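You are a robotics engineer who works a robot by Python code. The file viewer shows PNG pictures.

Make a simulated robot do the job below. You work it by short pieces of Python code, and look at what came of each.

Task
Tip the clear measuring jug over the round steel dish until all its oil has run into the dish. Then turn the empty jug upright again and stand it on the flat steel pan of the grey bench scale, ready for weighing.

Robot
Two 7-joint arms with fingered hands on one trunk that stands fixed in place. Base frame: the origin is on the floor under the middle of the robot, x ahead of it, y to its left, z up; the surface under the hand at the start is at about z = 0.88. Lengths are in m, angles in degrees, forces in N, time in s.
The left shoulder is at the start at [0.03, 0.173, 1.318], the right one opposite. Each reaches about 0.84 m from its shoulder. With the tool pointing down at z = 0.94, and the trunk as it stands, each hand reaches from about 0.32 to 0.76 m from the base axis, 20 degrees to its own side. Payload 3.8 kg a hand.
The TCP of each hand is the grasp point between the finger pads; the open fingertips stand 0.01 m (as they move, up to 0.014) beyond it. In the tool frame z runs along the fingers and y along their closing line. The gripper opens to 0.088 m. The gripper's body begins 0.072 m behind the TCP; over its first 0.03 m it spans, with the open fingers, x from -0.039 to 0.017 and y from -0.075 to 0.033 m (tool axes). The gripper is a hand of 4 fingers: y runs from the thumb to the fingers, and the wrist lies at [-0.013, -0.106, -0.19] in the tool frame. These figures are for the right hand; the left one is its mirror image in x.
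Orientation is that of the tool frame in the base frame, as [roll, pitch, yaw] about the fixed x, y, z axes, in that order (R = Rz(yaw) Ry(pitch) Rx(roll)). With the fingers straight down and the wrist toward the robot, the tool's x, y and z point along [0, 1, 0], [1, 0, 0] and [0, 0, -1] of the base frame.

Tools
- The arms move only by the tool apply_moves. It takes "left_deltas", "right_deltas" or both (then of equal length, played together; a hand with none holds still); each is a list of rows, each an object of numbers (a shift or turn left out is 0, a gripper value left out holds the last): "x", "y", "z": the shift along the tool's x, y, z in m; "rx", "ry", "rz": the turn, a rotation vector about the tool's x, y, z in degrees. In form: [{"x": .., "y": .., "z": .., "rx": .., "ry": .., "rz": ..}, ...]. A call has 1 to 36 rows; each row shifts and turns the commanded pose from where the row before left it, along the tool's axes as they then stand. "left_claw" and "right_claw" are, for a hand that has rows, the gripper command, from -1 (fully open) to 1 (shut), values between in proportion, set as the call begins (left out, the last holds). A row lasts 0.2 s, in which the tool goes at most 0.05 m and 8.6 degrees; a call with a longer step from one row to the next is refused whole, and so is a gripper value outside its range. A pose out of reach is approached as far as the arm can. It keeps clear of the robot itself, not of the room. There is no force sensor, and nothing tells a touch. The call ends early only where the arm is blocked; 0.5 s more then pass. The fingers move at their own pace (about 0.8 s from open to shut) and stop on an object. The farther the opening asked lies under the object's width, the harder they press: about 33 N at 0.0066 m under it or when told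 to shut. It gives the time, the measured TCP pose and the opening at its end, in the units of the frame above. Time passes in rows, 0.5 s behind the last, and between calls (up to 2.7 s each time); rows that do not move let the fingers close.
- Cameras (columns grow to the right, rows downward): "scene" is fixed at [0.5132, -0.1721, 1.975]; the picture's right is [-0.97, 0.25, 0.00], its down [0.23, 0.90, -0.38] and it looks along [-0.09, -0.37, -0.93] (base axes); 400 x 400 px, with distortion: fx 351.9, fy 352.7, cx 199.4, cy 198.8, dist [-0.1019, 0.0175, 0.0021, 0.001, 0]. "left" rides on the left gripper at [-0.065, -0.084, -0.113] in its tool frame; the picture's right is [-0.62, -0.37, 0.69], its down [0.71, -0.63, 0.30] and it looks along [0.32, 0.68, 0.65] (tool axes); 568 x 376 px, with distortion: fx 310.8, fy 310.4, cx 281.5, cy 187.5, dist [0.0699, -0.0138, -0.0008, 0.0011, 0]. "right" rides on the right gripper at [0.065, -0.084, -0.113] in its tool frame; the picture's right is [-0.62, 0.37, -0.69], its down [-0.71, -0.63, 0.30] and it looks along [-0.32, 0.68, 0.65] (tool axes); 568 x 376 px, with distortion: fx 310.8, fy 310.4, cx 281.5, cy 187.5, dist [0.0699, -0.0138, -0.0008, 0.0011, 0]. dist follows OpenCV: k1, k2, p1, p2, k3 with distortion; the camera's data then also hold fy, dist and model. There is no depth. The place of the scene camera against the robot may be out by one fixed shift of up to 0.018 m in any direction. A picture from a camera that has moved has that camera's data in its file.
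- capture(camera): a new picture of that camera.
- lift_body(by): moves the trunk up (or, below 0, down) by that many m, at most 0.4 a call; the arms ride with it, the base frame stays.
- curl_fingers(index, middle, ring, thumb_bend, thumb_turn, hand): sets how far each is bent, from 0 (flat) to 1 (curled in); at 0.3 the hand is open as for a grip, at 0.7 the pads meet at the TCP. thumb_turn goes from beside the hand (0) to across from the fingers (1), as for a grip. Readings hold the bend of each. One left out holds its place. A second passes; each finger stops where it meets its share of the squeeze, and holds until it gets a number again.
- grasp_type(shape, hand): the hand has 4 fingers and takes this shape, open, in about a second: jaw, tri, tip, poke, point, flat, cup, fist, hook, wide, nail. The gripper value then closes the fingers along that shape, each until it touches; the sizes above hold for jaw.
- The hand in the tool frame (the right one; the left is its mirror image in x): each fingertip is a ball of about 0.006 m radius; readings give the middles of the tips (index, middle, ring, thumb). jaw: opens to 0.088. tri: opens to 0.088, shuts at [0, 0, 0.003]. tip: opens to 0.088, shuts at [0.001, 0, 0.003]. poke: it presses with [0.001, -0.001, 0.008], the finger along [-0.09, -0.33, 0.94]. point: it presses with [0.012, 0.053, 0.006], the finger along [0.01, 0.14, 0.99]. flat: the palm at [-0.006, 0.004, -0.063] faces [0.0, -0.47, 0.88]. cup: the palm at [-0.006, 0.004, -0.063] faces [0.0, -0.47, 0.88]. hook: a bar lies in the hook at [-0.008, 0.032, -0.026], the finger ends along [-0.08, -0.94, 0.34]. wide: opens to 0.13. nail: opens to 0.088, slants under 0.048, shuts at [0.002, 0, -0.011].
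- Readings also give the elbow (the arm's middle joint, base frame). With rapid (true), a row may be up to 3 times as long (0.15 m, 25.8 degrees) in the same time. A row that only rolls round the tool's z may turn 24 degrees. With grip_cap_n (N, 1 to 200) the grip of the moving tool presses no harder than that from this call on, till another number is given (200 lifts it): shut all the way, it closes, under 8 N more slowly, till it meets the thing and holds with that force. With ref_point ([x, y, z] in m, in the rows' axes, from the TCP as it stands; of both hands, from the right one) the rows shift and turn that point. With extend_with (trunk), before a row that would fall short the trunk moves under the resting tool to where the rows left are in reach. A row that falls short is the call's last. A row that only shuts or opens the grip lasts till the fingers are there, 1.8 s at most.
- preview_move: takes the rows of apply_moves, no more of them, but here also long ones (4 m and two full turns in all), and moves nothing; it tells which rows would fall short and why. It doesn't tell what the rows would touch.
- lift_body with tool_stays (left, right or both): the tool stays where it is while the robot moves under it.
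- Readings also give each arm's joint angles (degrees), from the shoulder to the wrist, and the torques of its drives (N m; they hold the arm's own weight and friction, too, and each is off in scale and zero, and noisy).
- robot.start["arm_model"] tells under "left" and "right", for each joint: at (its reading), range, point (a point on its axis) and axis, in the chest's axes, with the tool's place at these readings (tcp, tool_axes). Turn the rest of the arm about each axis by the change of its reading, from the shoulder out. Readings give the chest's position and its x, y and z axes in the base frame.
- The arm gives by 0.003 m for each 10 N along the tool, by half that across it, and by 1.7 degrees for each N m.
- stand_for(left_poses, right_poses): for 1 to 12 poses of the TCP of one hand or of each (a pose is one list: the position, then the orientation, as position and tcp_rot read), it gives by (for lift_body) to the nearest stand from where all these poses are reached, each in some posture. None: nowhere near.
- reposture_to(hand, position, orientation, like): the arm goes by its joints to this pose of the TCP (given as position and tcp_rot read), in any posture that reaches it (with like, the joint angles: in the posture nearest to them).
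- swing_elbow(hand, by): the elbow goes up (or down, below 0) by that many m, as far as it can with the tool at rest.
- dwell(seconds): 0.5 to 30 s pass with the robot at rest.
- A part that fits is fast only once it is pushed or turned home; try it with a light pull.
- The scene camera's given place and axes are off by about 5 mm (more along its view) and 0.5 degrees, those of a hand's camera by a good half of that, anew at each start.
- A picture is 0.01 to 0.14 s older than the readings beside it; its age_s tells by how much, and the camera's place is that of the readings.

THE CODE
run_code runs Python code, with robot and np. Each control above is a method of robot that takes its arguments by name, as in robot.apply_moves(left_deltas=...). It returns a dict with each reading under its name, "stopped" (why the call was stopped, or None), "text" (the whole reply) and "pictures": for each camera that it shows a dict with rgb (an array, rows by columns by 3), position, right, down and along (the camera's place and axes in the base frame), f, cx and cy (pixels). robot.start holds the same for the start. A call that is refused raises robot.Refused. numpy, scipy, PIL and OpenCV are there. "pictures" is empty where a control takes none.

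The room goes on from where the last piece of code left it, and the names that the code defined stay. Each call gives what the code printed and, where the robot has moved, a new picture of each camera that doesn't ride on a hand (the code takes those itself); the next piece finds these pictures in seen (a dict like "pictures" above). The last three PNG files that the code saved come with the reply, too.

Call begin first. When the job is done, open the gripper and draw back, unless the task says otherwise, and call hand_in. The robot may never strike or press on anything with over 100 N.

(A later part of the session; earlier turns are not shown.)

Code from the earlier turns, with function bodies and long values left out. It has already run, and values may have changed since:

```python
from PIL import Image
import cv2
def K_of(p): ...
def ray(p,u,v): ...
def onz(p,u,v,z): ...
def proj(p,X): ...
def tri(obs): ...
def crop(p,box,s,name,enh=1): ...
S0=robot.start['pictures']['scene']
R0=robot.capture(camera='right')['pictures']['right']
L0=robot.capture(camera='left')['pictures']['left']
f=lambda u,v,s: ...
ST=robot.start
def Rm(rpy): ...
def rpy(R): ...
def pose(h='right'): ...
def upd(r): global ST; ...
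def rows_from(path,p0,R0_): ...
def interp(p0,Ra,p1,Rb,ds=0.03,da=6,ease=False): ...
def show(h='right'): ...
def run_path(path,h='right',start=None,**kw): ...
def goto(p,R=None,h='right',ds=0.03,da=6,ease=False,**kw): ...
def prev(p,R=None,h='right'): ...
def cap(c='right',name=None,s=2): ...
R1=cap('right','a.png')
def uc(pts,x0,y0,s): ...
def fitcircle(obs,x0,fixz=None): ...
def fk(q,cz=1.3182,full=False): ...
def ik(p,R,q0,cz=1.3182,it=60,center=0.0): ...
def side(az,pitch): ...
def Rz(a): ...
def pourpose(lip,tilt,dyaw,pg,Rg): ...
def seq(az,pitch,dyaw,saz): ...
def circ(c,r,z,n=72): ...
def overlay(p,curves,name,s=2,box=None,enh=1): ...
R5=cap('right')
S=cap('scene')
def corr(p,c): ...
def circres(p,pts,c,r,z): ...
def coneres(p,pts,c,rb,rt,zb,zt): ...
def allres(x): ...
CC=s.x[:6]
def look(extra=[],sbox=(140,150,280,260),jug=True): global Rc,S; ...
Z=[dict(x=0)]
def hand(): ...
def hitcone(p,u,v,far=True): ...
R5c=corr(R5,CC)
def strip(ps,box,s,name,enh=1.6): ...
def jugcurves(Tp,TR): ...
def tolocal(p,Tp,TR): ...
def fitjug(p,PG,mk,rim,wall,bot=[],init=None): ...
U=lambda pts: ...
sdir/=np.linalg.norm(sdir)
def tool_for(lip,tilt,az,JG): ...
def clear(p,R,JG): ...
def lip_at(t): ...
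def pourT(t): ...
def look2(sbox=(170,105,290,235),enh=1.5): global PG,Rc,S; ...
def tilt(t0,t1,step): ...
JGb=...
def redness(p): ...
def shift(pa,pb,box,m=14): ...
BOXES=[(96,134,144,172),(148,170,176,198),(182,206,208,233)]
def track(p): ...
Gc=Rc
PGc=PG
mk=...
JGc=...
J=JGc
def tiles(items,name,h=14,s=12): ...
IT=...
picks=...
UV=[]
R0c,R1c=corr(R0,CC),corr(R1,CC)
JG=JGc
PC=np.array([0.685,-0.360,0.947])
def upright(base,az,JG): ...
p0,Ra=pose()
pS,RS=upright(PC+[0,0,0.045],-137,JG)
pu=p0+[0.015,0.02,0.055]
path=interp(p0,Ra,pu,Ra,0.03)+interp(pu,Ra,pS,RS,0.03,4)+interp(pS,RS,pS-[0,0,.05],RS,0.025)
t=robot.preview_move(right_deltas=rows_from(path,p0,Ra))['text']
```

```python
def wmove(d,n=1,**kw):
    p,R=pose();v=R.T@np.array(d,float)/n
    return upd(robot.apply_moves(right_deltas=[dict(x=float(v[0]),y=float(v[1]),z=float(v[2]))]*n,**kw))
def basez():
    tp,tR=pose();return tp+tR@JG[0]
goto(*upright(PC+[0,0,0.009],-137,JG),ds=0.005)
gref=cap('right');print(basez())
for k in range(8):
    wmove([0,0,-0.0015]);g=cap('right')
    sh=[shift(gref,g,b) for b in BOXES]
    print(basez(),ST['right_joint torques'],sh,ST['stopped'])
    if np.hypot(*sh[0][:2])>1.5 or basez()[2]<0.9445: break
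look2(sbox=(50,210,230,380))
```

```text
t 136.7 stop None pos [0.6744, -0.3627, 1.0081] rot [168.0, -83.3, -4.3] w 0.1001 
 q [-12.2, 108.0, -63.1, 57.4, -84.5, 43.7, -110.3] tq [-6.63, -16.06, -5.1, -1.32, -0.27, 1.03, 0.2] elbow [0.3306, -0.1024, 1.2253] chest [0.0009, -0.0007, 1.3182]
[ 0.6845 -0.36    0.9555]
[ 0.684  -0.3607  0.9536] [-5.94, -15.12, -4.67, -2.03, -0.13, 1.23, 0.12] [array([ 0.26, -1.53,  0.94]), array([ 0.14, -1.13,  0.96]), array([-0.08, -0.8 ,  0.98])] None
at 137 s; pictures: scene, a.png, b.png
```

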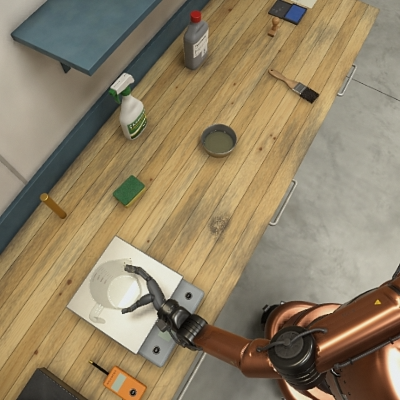

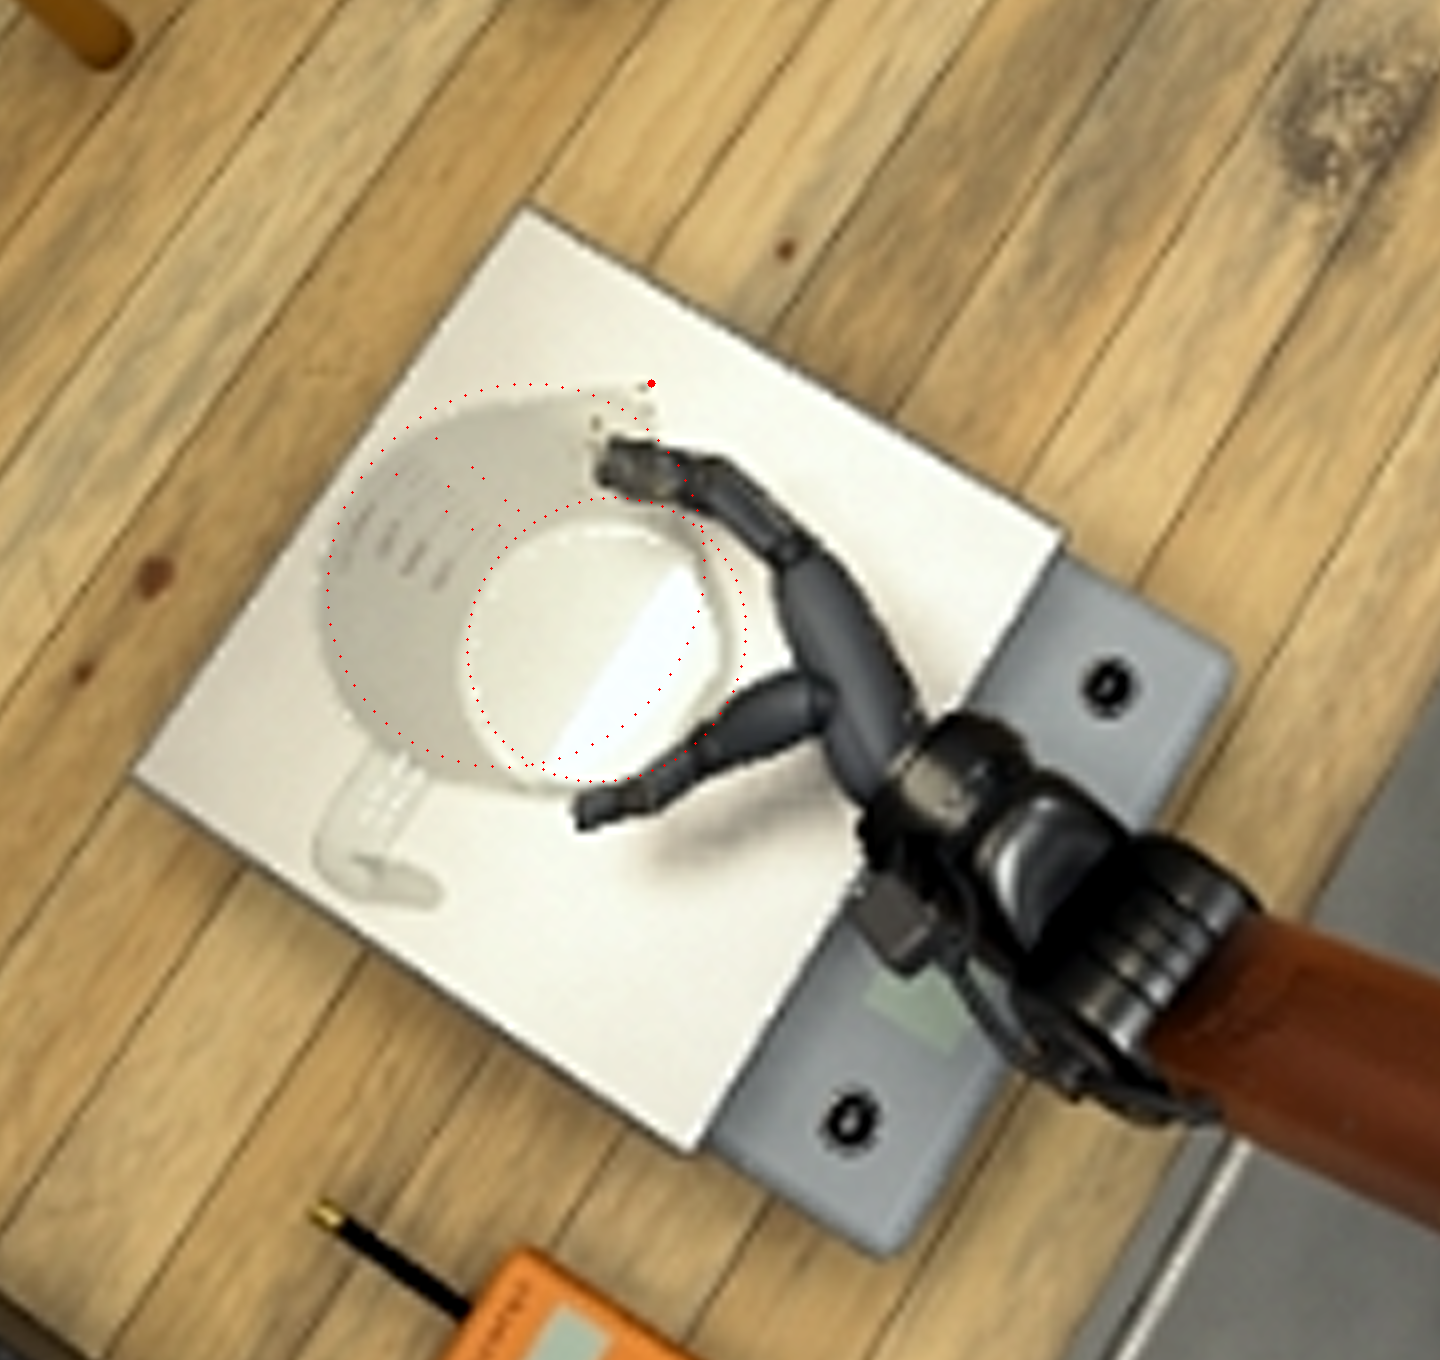

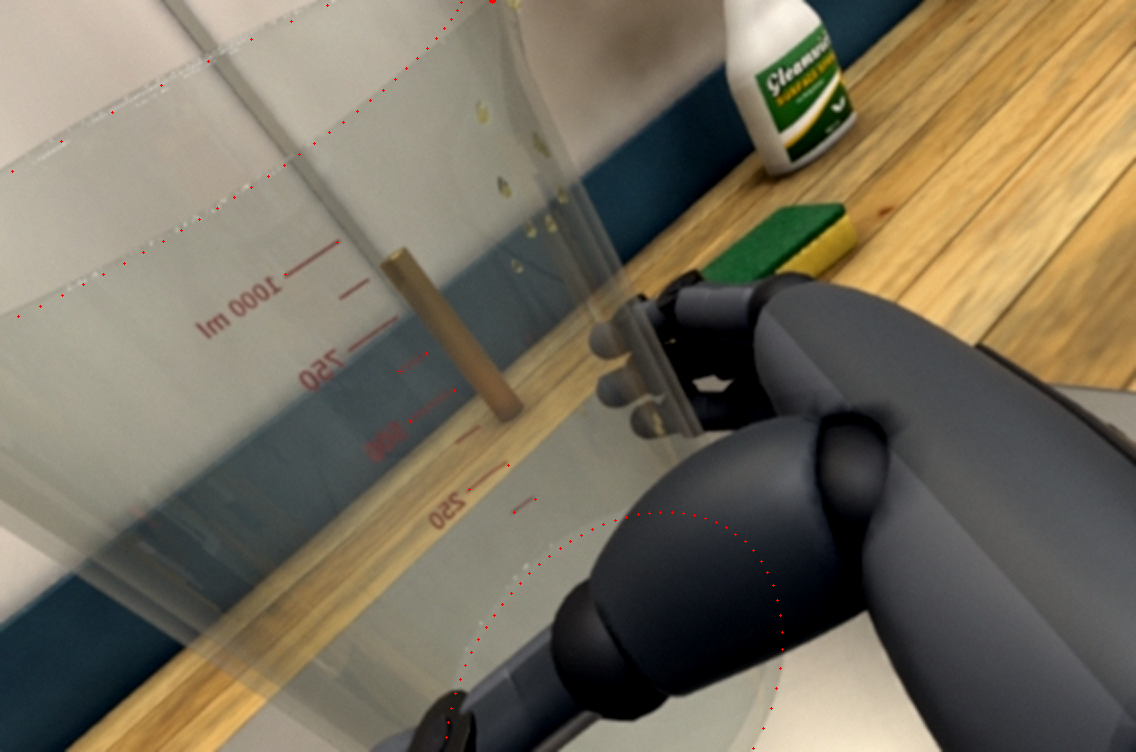

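```python
gref=cap('right')
for k in range(8):
    wmove([0,0,-0.0015]);g=cap('right')
    sh=[shift(gref,g,b)[:2] for b in BOXES]
    print(basez(),ST['right_joint torques'],sh,ST['stopped'],ST['right_gripper_width'])
    if ST['right_joint torques'][5]<0.6 or np.hypot(*sh[2])>3.5 or basez()[2]<0.9435: break
look2(sbox=(50,210,230,380))
```

```text
[ 0.684  -0.3599  0.9539] [-5.79, -15.38, -4.83, -1.61, -0.15, 1.18, 0.12] [array([ 0.48, -1.9 ]), array([ 0.21, -1.31]), array([-0.15, -0.95])] None 0.1006
[ 0.6862 -0.3599  0.9525] [-5.8, -15.02, -4.24, -1.72, -0.09, 1.11, 0.13] [array([ 0.61, -1.19]), array([ 0.17, -0.96]), array([-0.05, -0.72])] None 0.1006
[ 0.6863 -0.3598  0.9512] [-4.72, -13.12, -3.19, -1.38, 0.02, 0.48, 0.12] [array([-1.27,  0.12]), array([-0.95, -0.16]), array([-0.83, -0.23])] None 0.1009
at 139 s; pictures: scene, a.png, b.png
```

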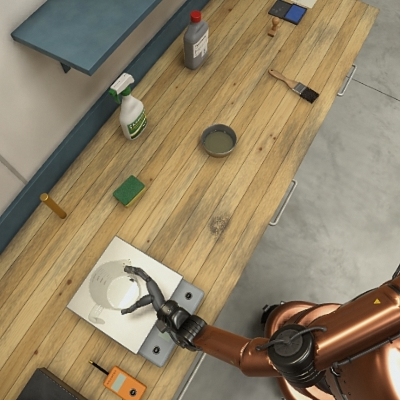

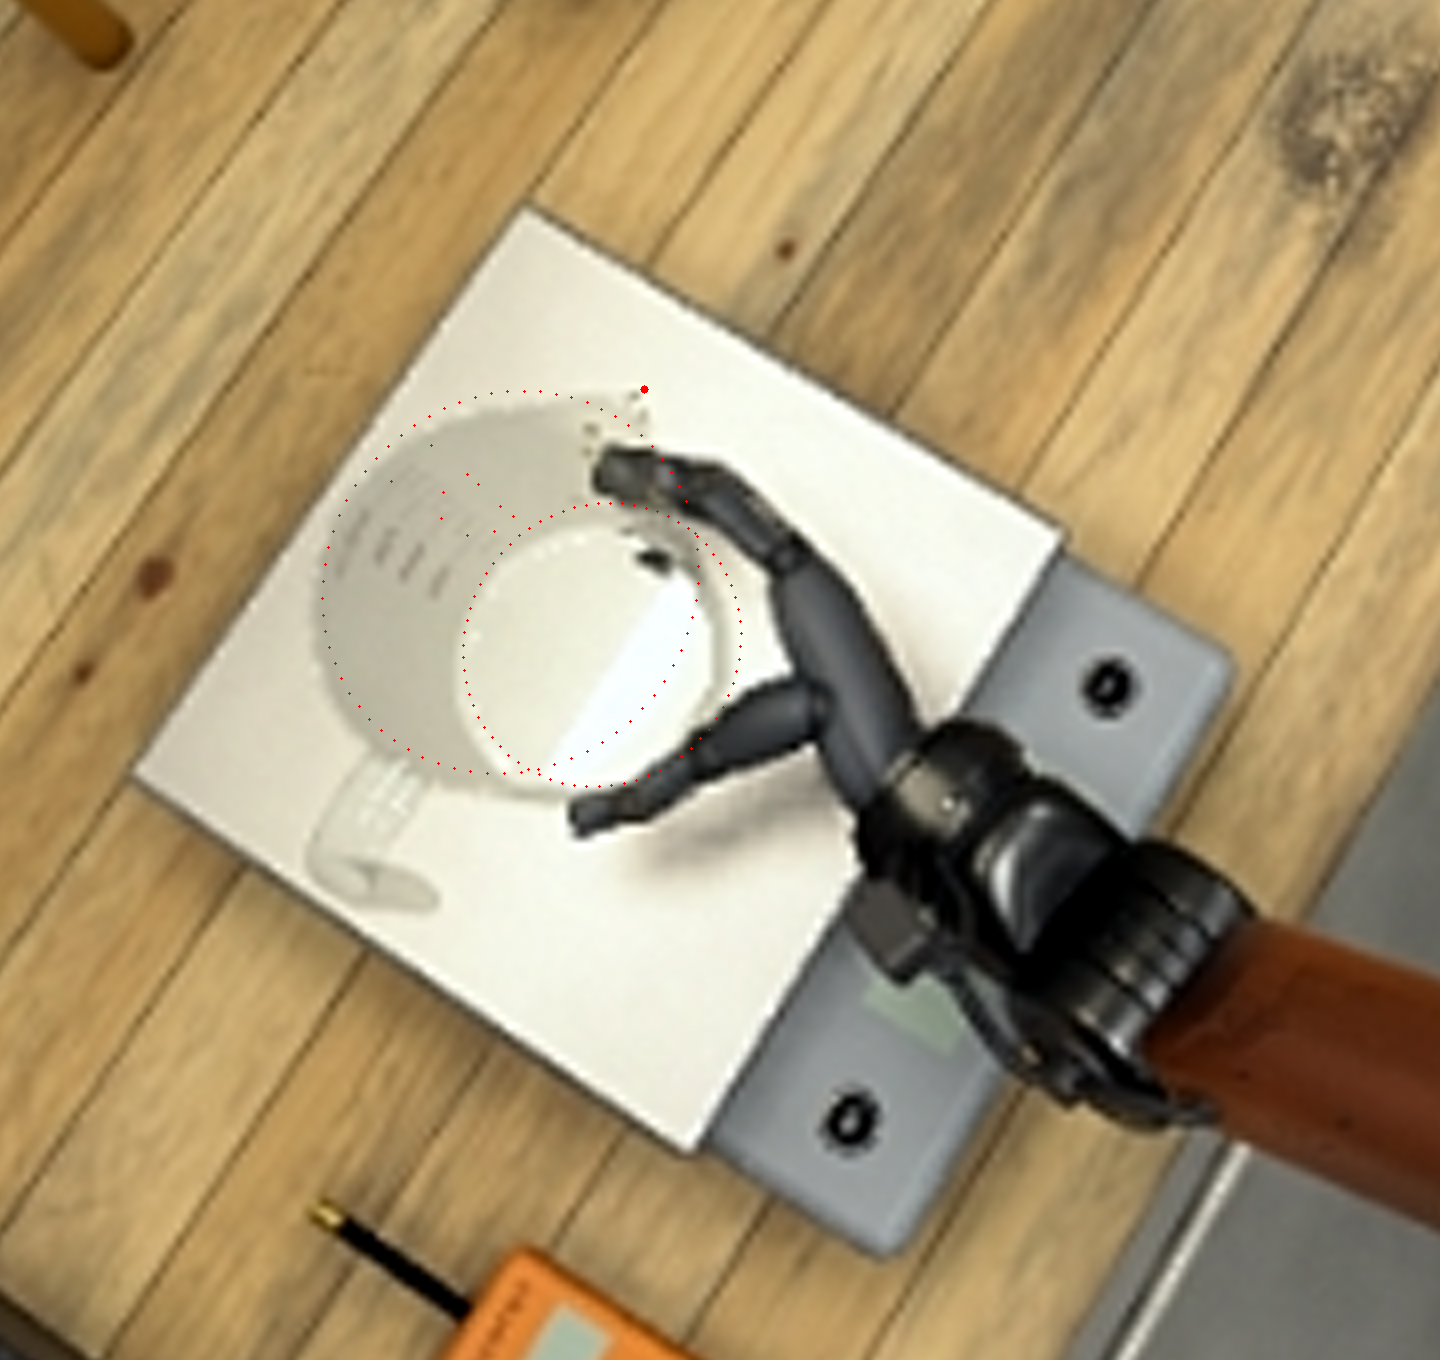

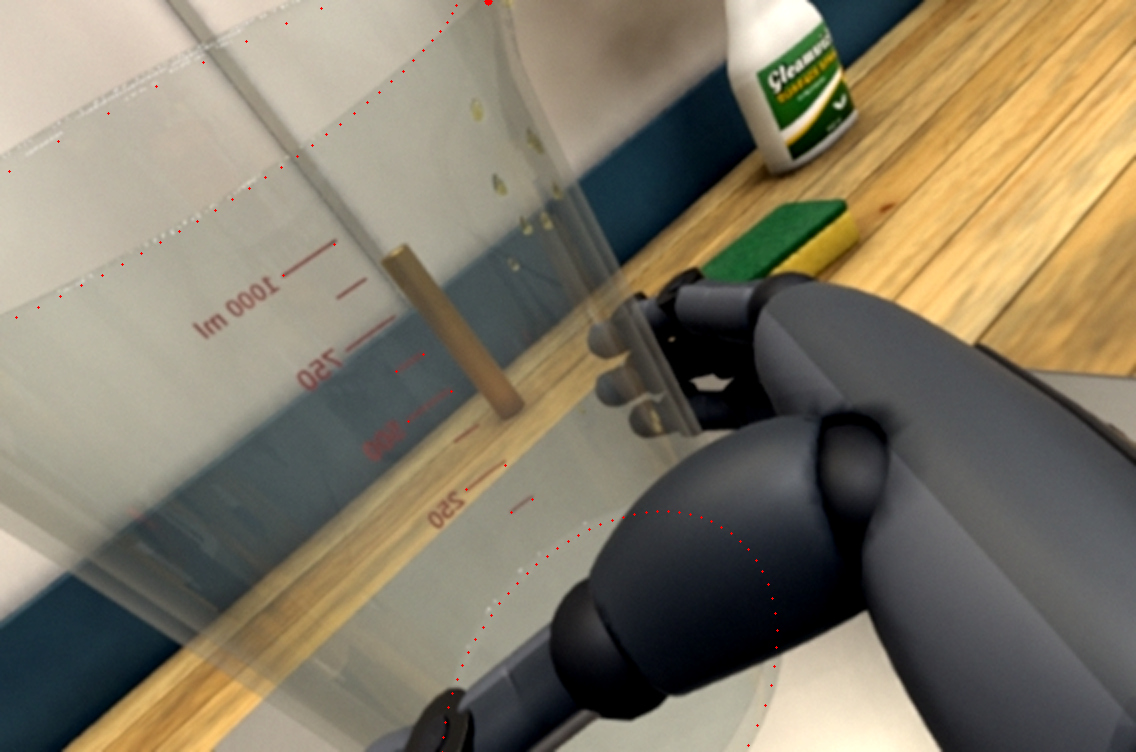

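```python
upd(robot.apply_moves(right_deltas=Z*3,right_claw=1,grip_cap_n=5));hand()
upd(robot.apply_moves(right_deltas=Z*6,right_claw=-1));show();hand()
g1=cap('right')
p,R=pose();h=R[:,2]*[1,1,0];h/=np.linalg.norm(h)
if ST['right_gripper_width']>0.12:
    goto(p-0.03*h+[0,0,0.002],R,ds=0.005)
    goto(p-0.10*h+[0,0,0.03],R,ds=0.015)
g2=cap('right','b.png')
crop(cap('scene'),(50,210,230,380),6,'a.png',1.0)
```

```text
w 0.1008 [[0.0047, 0.0589, -0.0044], [-0.0092, 0.0546, 0.0033], [-0.0233, 0.0527, -0.0016], [0.0003, -0.0586, -0.0031]] [0.24, 0.27, 0.28, 0.0, 0.97]
t 141.7 stop None pos [0.6747, -0.3617, 1.0013] rot [168.1, -83.4, -4.1] w 0.1298 
 q [-11.2, 108.7, -62.8, 55.5, -84.0, 44.3, -111.1] tq [-5.68, -14.75, -4.34, -1.58, -0.18, 0.8, 0.09] elbow [0.3338, -0.1068, 1.2172] chest [0.0002, 0.0005, 1.319]
w 0.1298 [[0.0057, 0.0704, -0.0122], [-0.0096, 0.0708, -0.0109], [-0.0232, 0.0713, -0.0142], [0.0004, -0.071, -0.0135]] [0.14, 0.15, 0.12, 0.0, 1.0]
t 143.6 stop None pos [0.6458, -0.3533, 1.0039] rot [168.1, -83.4, -4.1] w 0.1298 
 q [-16.8, 106.9, -60.1, 67.6, -90.4, 45.4, -101.7] tq [-5.88, -14.63, -4.66, -0.66, -0.16, 0.76, 0.12] elbow [0.3311, -0.0804, 1.2325] chest [-0.0005, -0.0005, 1.3164]
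t 145.3 stop None pos [0.5775, -0.3369, 1.0308] rot [168.9, -83.4, -5.0] w 0.1298 
 q [-28.4, 103.5, -56.6, 91.6, -99.5, 47.5, -84.2] tq [-4.75, -12.16, -4.8, -0.33, 0.13, 0.87, 0.02] elbow [0.3146, -0.0276, 1.272] chest [0.0002, 0.0006, 1.3184]
at 145 s; pictures: scene, b.png, a.png
```

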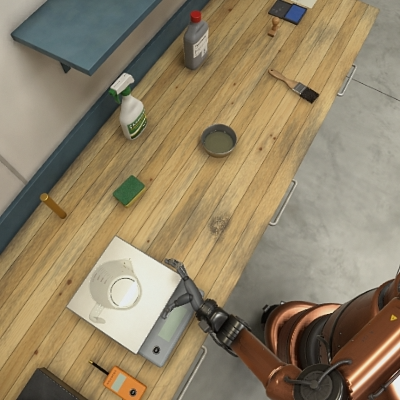

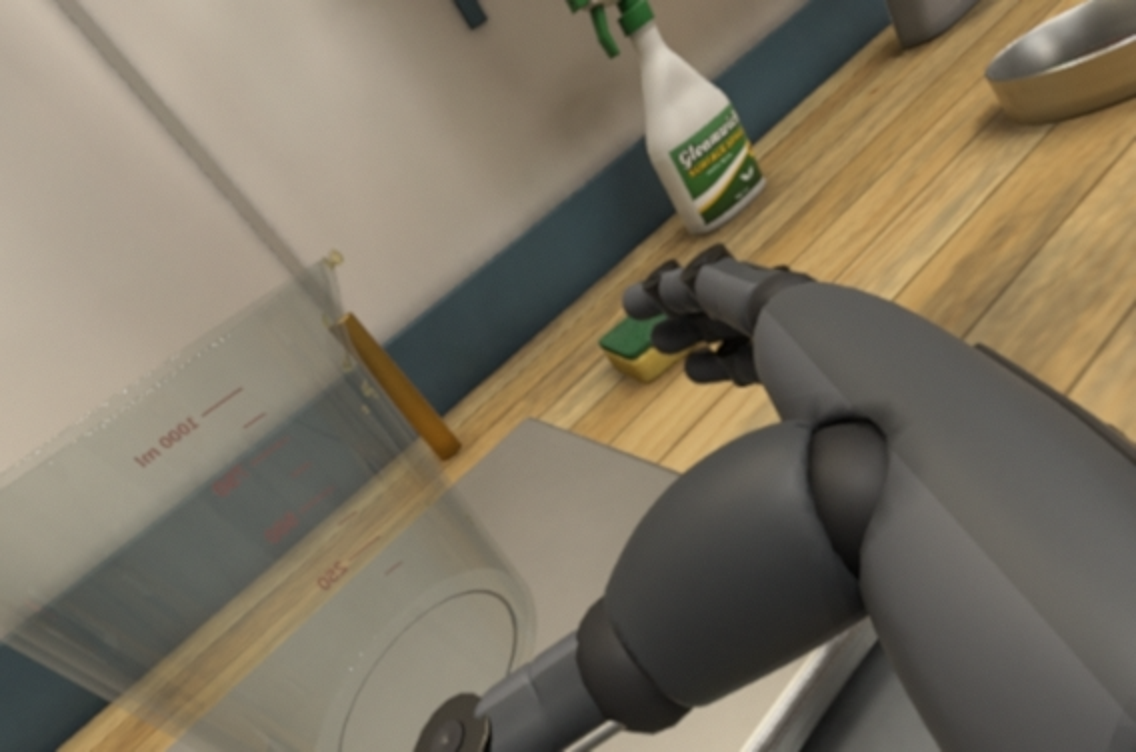

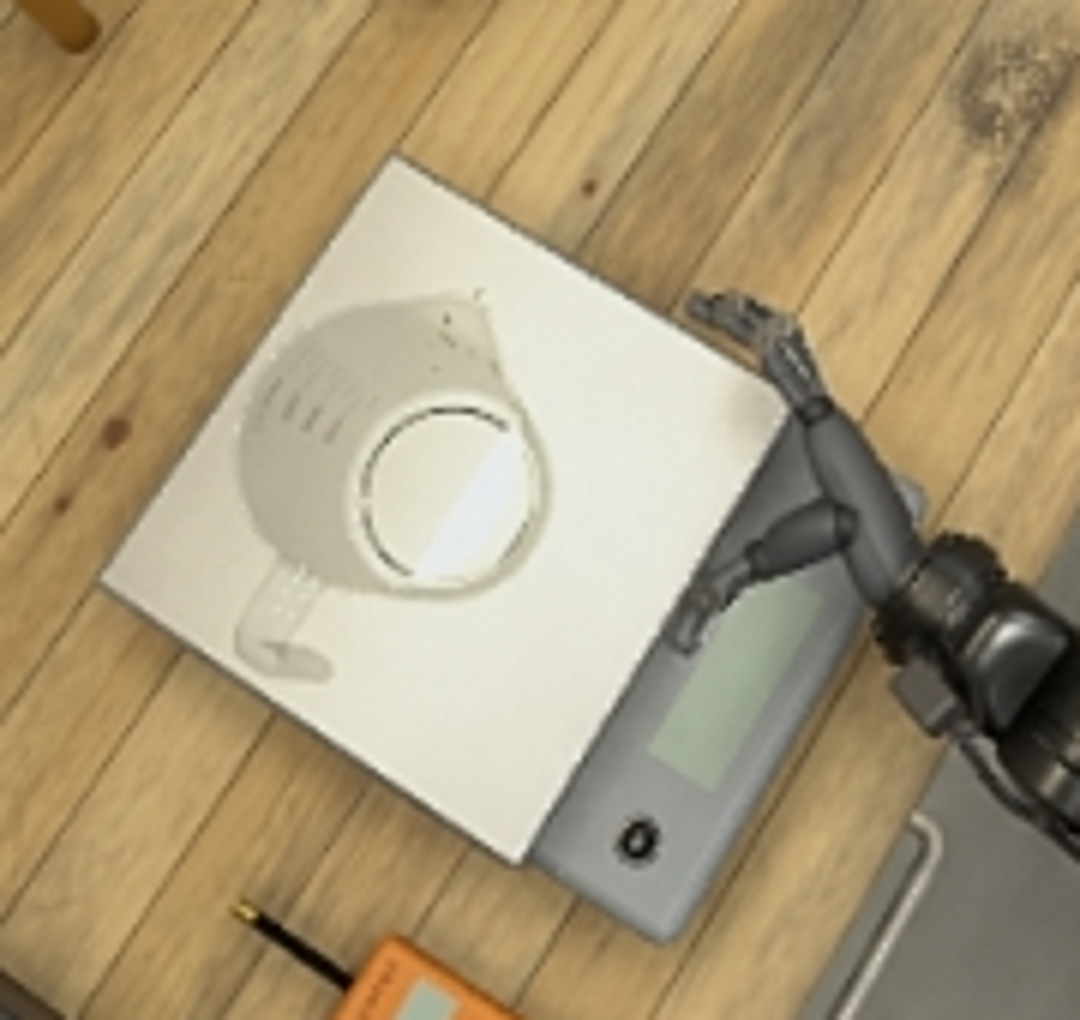

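```python
p,R=pose()
pa=np.array([0.53,-0.37,1.13]);pb=np.array([0.36,-0.60,1.12]);Rb=side(-40,35)
path=interp(p,R,pa,R,0.04)+interp(pa,R,pb,Rb,0.04,6)
t=robot.preview_move(right_deltas=rows_from(path,p,R))['text'];print(t)
if t.startswith('every row'):
    goto(pa,R,ds=0.025);goto(pb,Rb,ds=0.03,da=5)
g=cap('right','b.png')
S=cap('scene')
strip([S0,S],(40,0,330,400),2.5,'a.png',1.0)
strip([S0,S],(170,100,270,200),7,'c.png',1.2)
```

```text
every row is in reach
right fingertips at the last pose, as now bent (base frame): [[0.312, -0.649, 1.133], [0.305, -0.644, 1.12], [0.297, -0.638, 1.111], [0.399, -0.538, 1.129]]
t 146.7 stop None pos [0.5295, -0.3691, 1.131] rot [169.1, -83.3, -5.0] w 0.1298 
 q [-35.9, 92.0, -62.7, 115.4, -119.4, 46.1, -66.7] tq [-4.34, -11.3, -5.34, 0.37, 0.16, 0.83, 0.12] elbow [0.3087, -0.01, 1.3468] chest [-0.0002, 0.0007, 1.3184]
t 149.2 stop None pos [0.3584, -0.597, 1.1191] rot [179.7, -54.8, -39.8] w 0.1298 
 q [-8.2, 65.4, -70.1, 119.3, -149.5, 28.1, -76.2] tq [-4.75, -10.08, -4.97, -0.91, 0.28, 0.56, 0.12] elbow [0.3295, -0.206, 1.4381] chest [-0.0001, -0.0011, 1.3165]
at 149 s; pictures: scene, b.png, a.png, c.png
```

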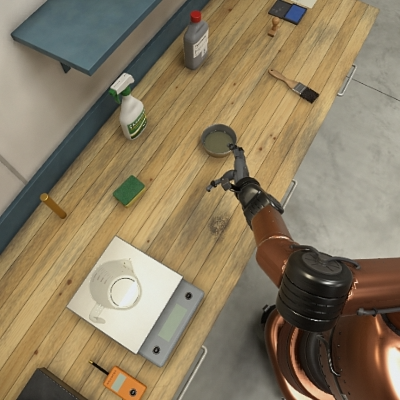

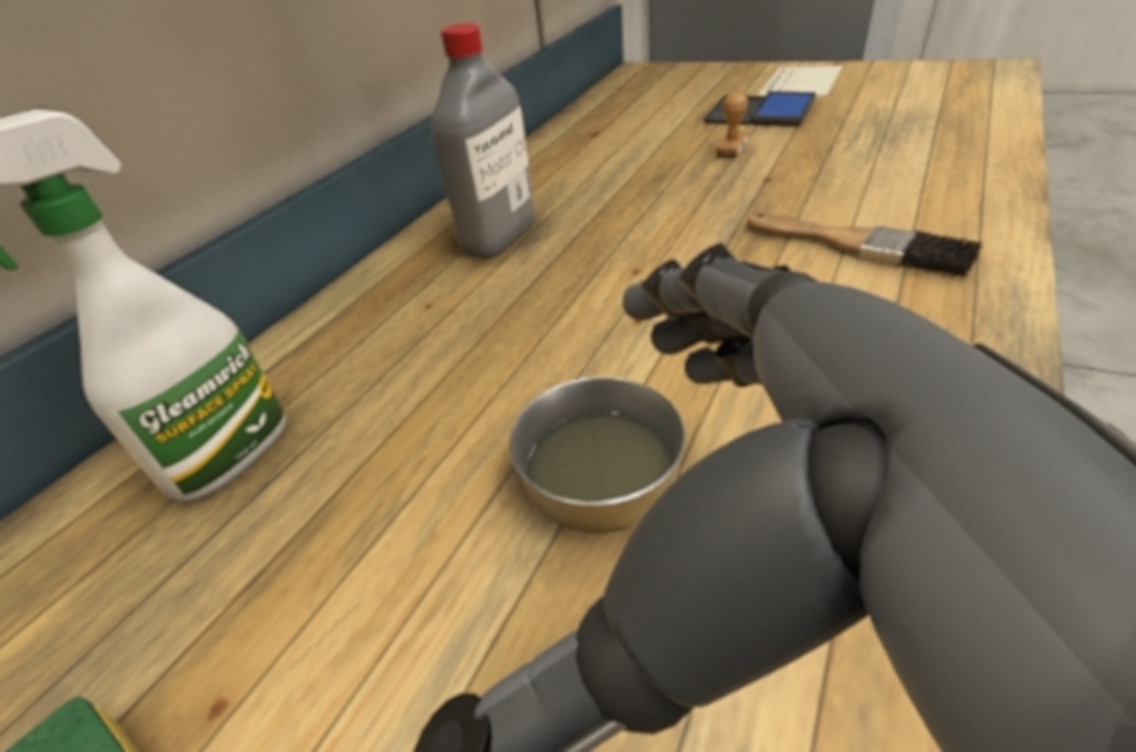

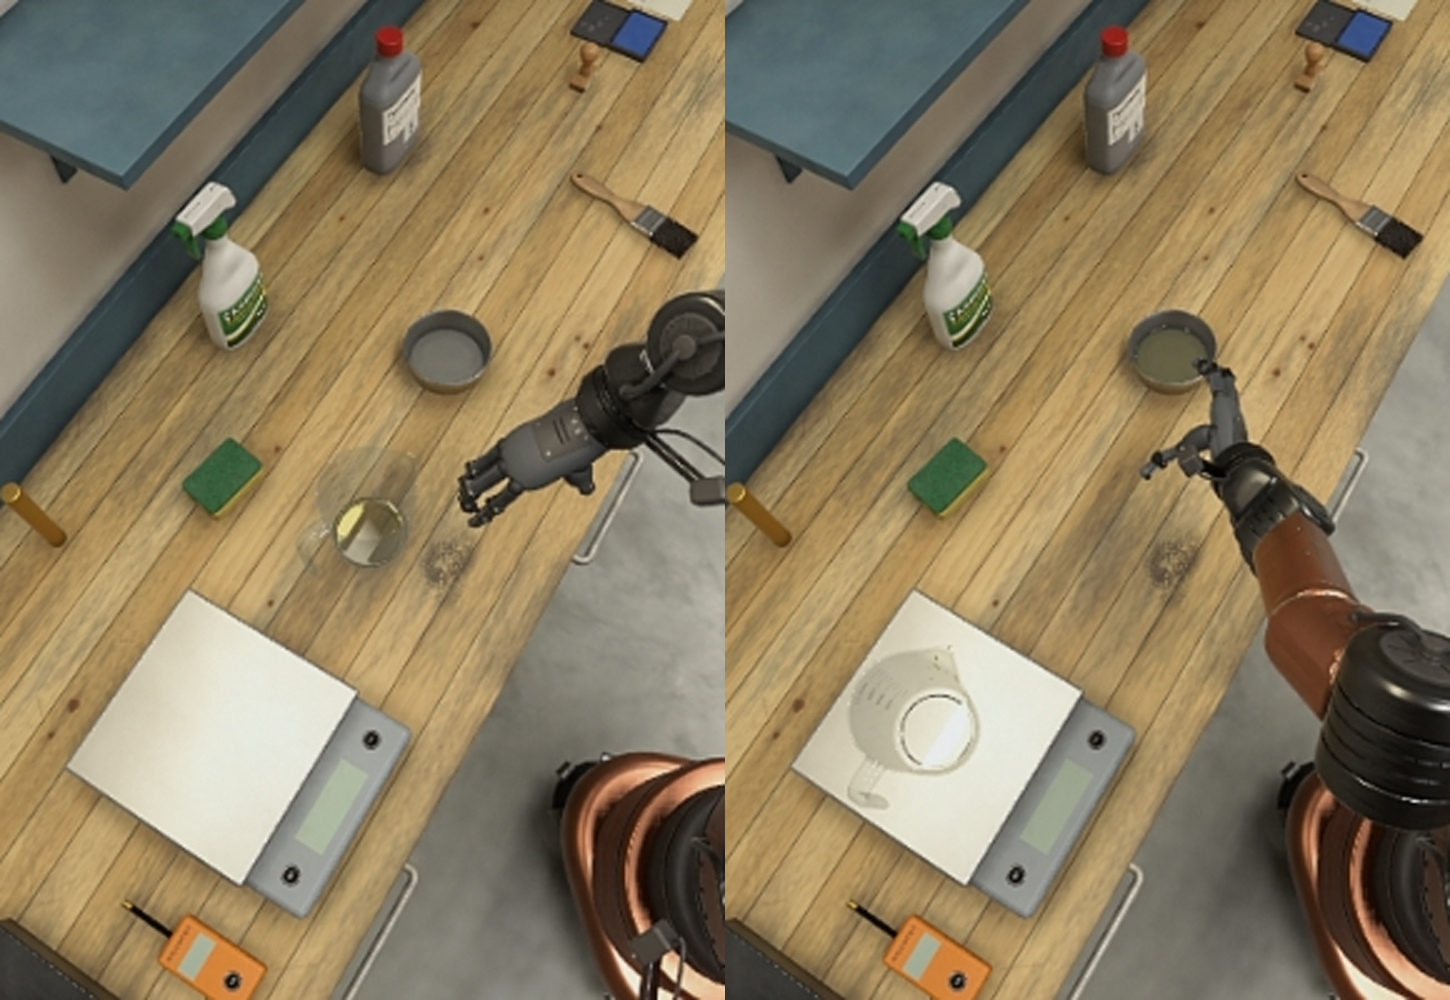

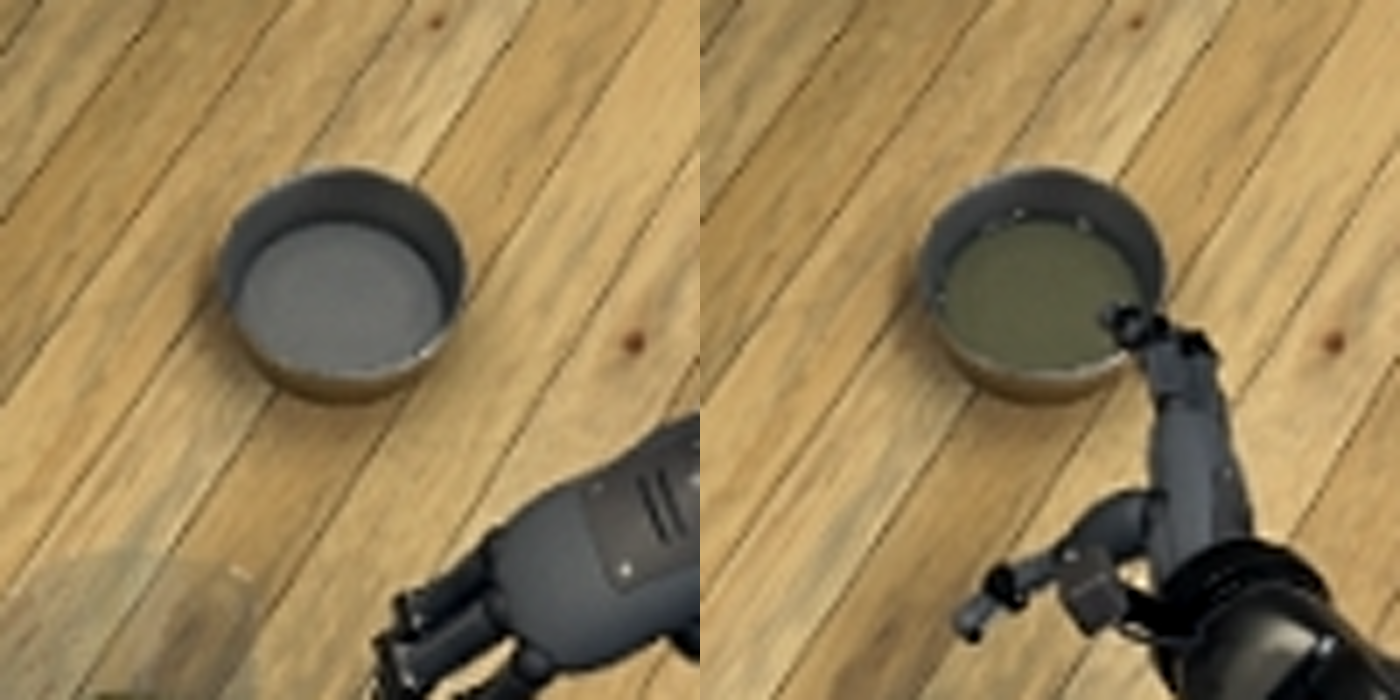

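Request:
hand_in()

```text
Handed in.
```

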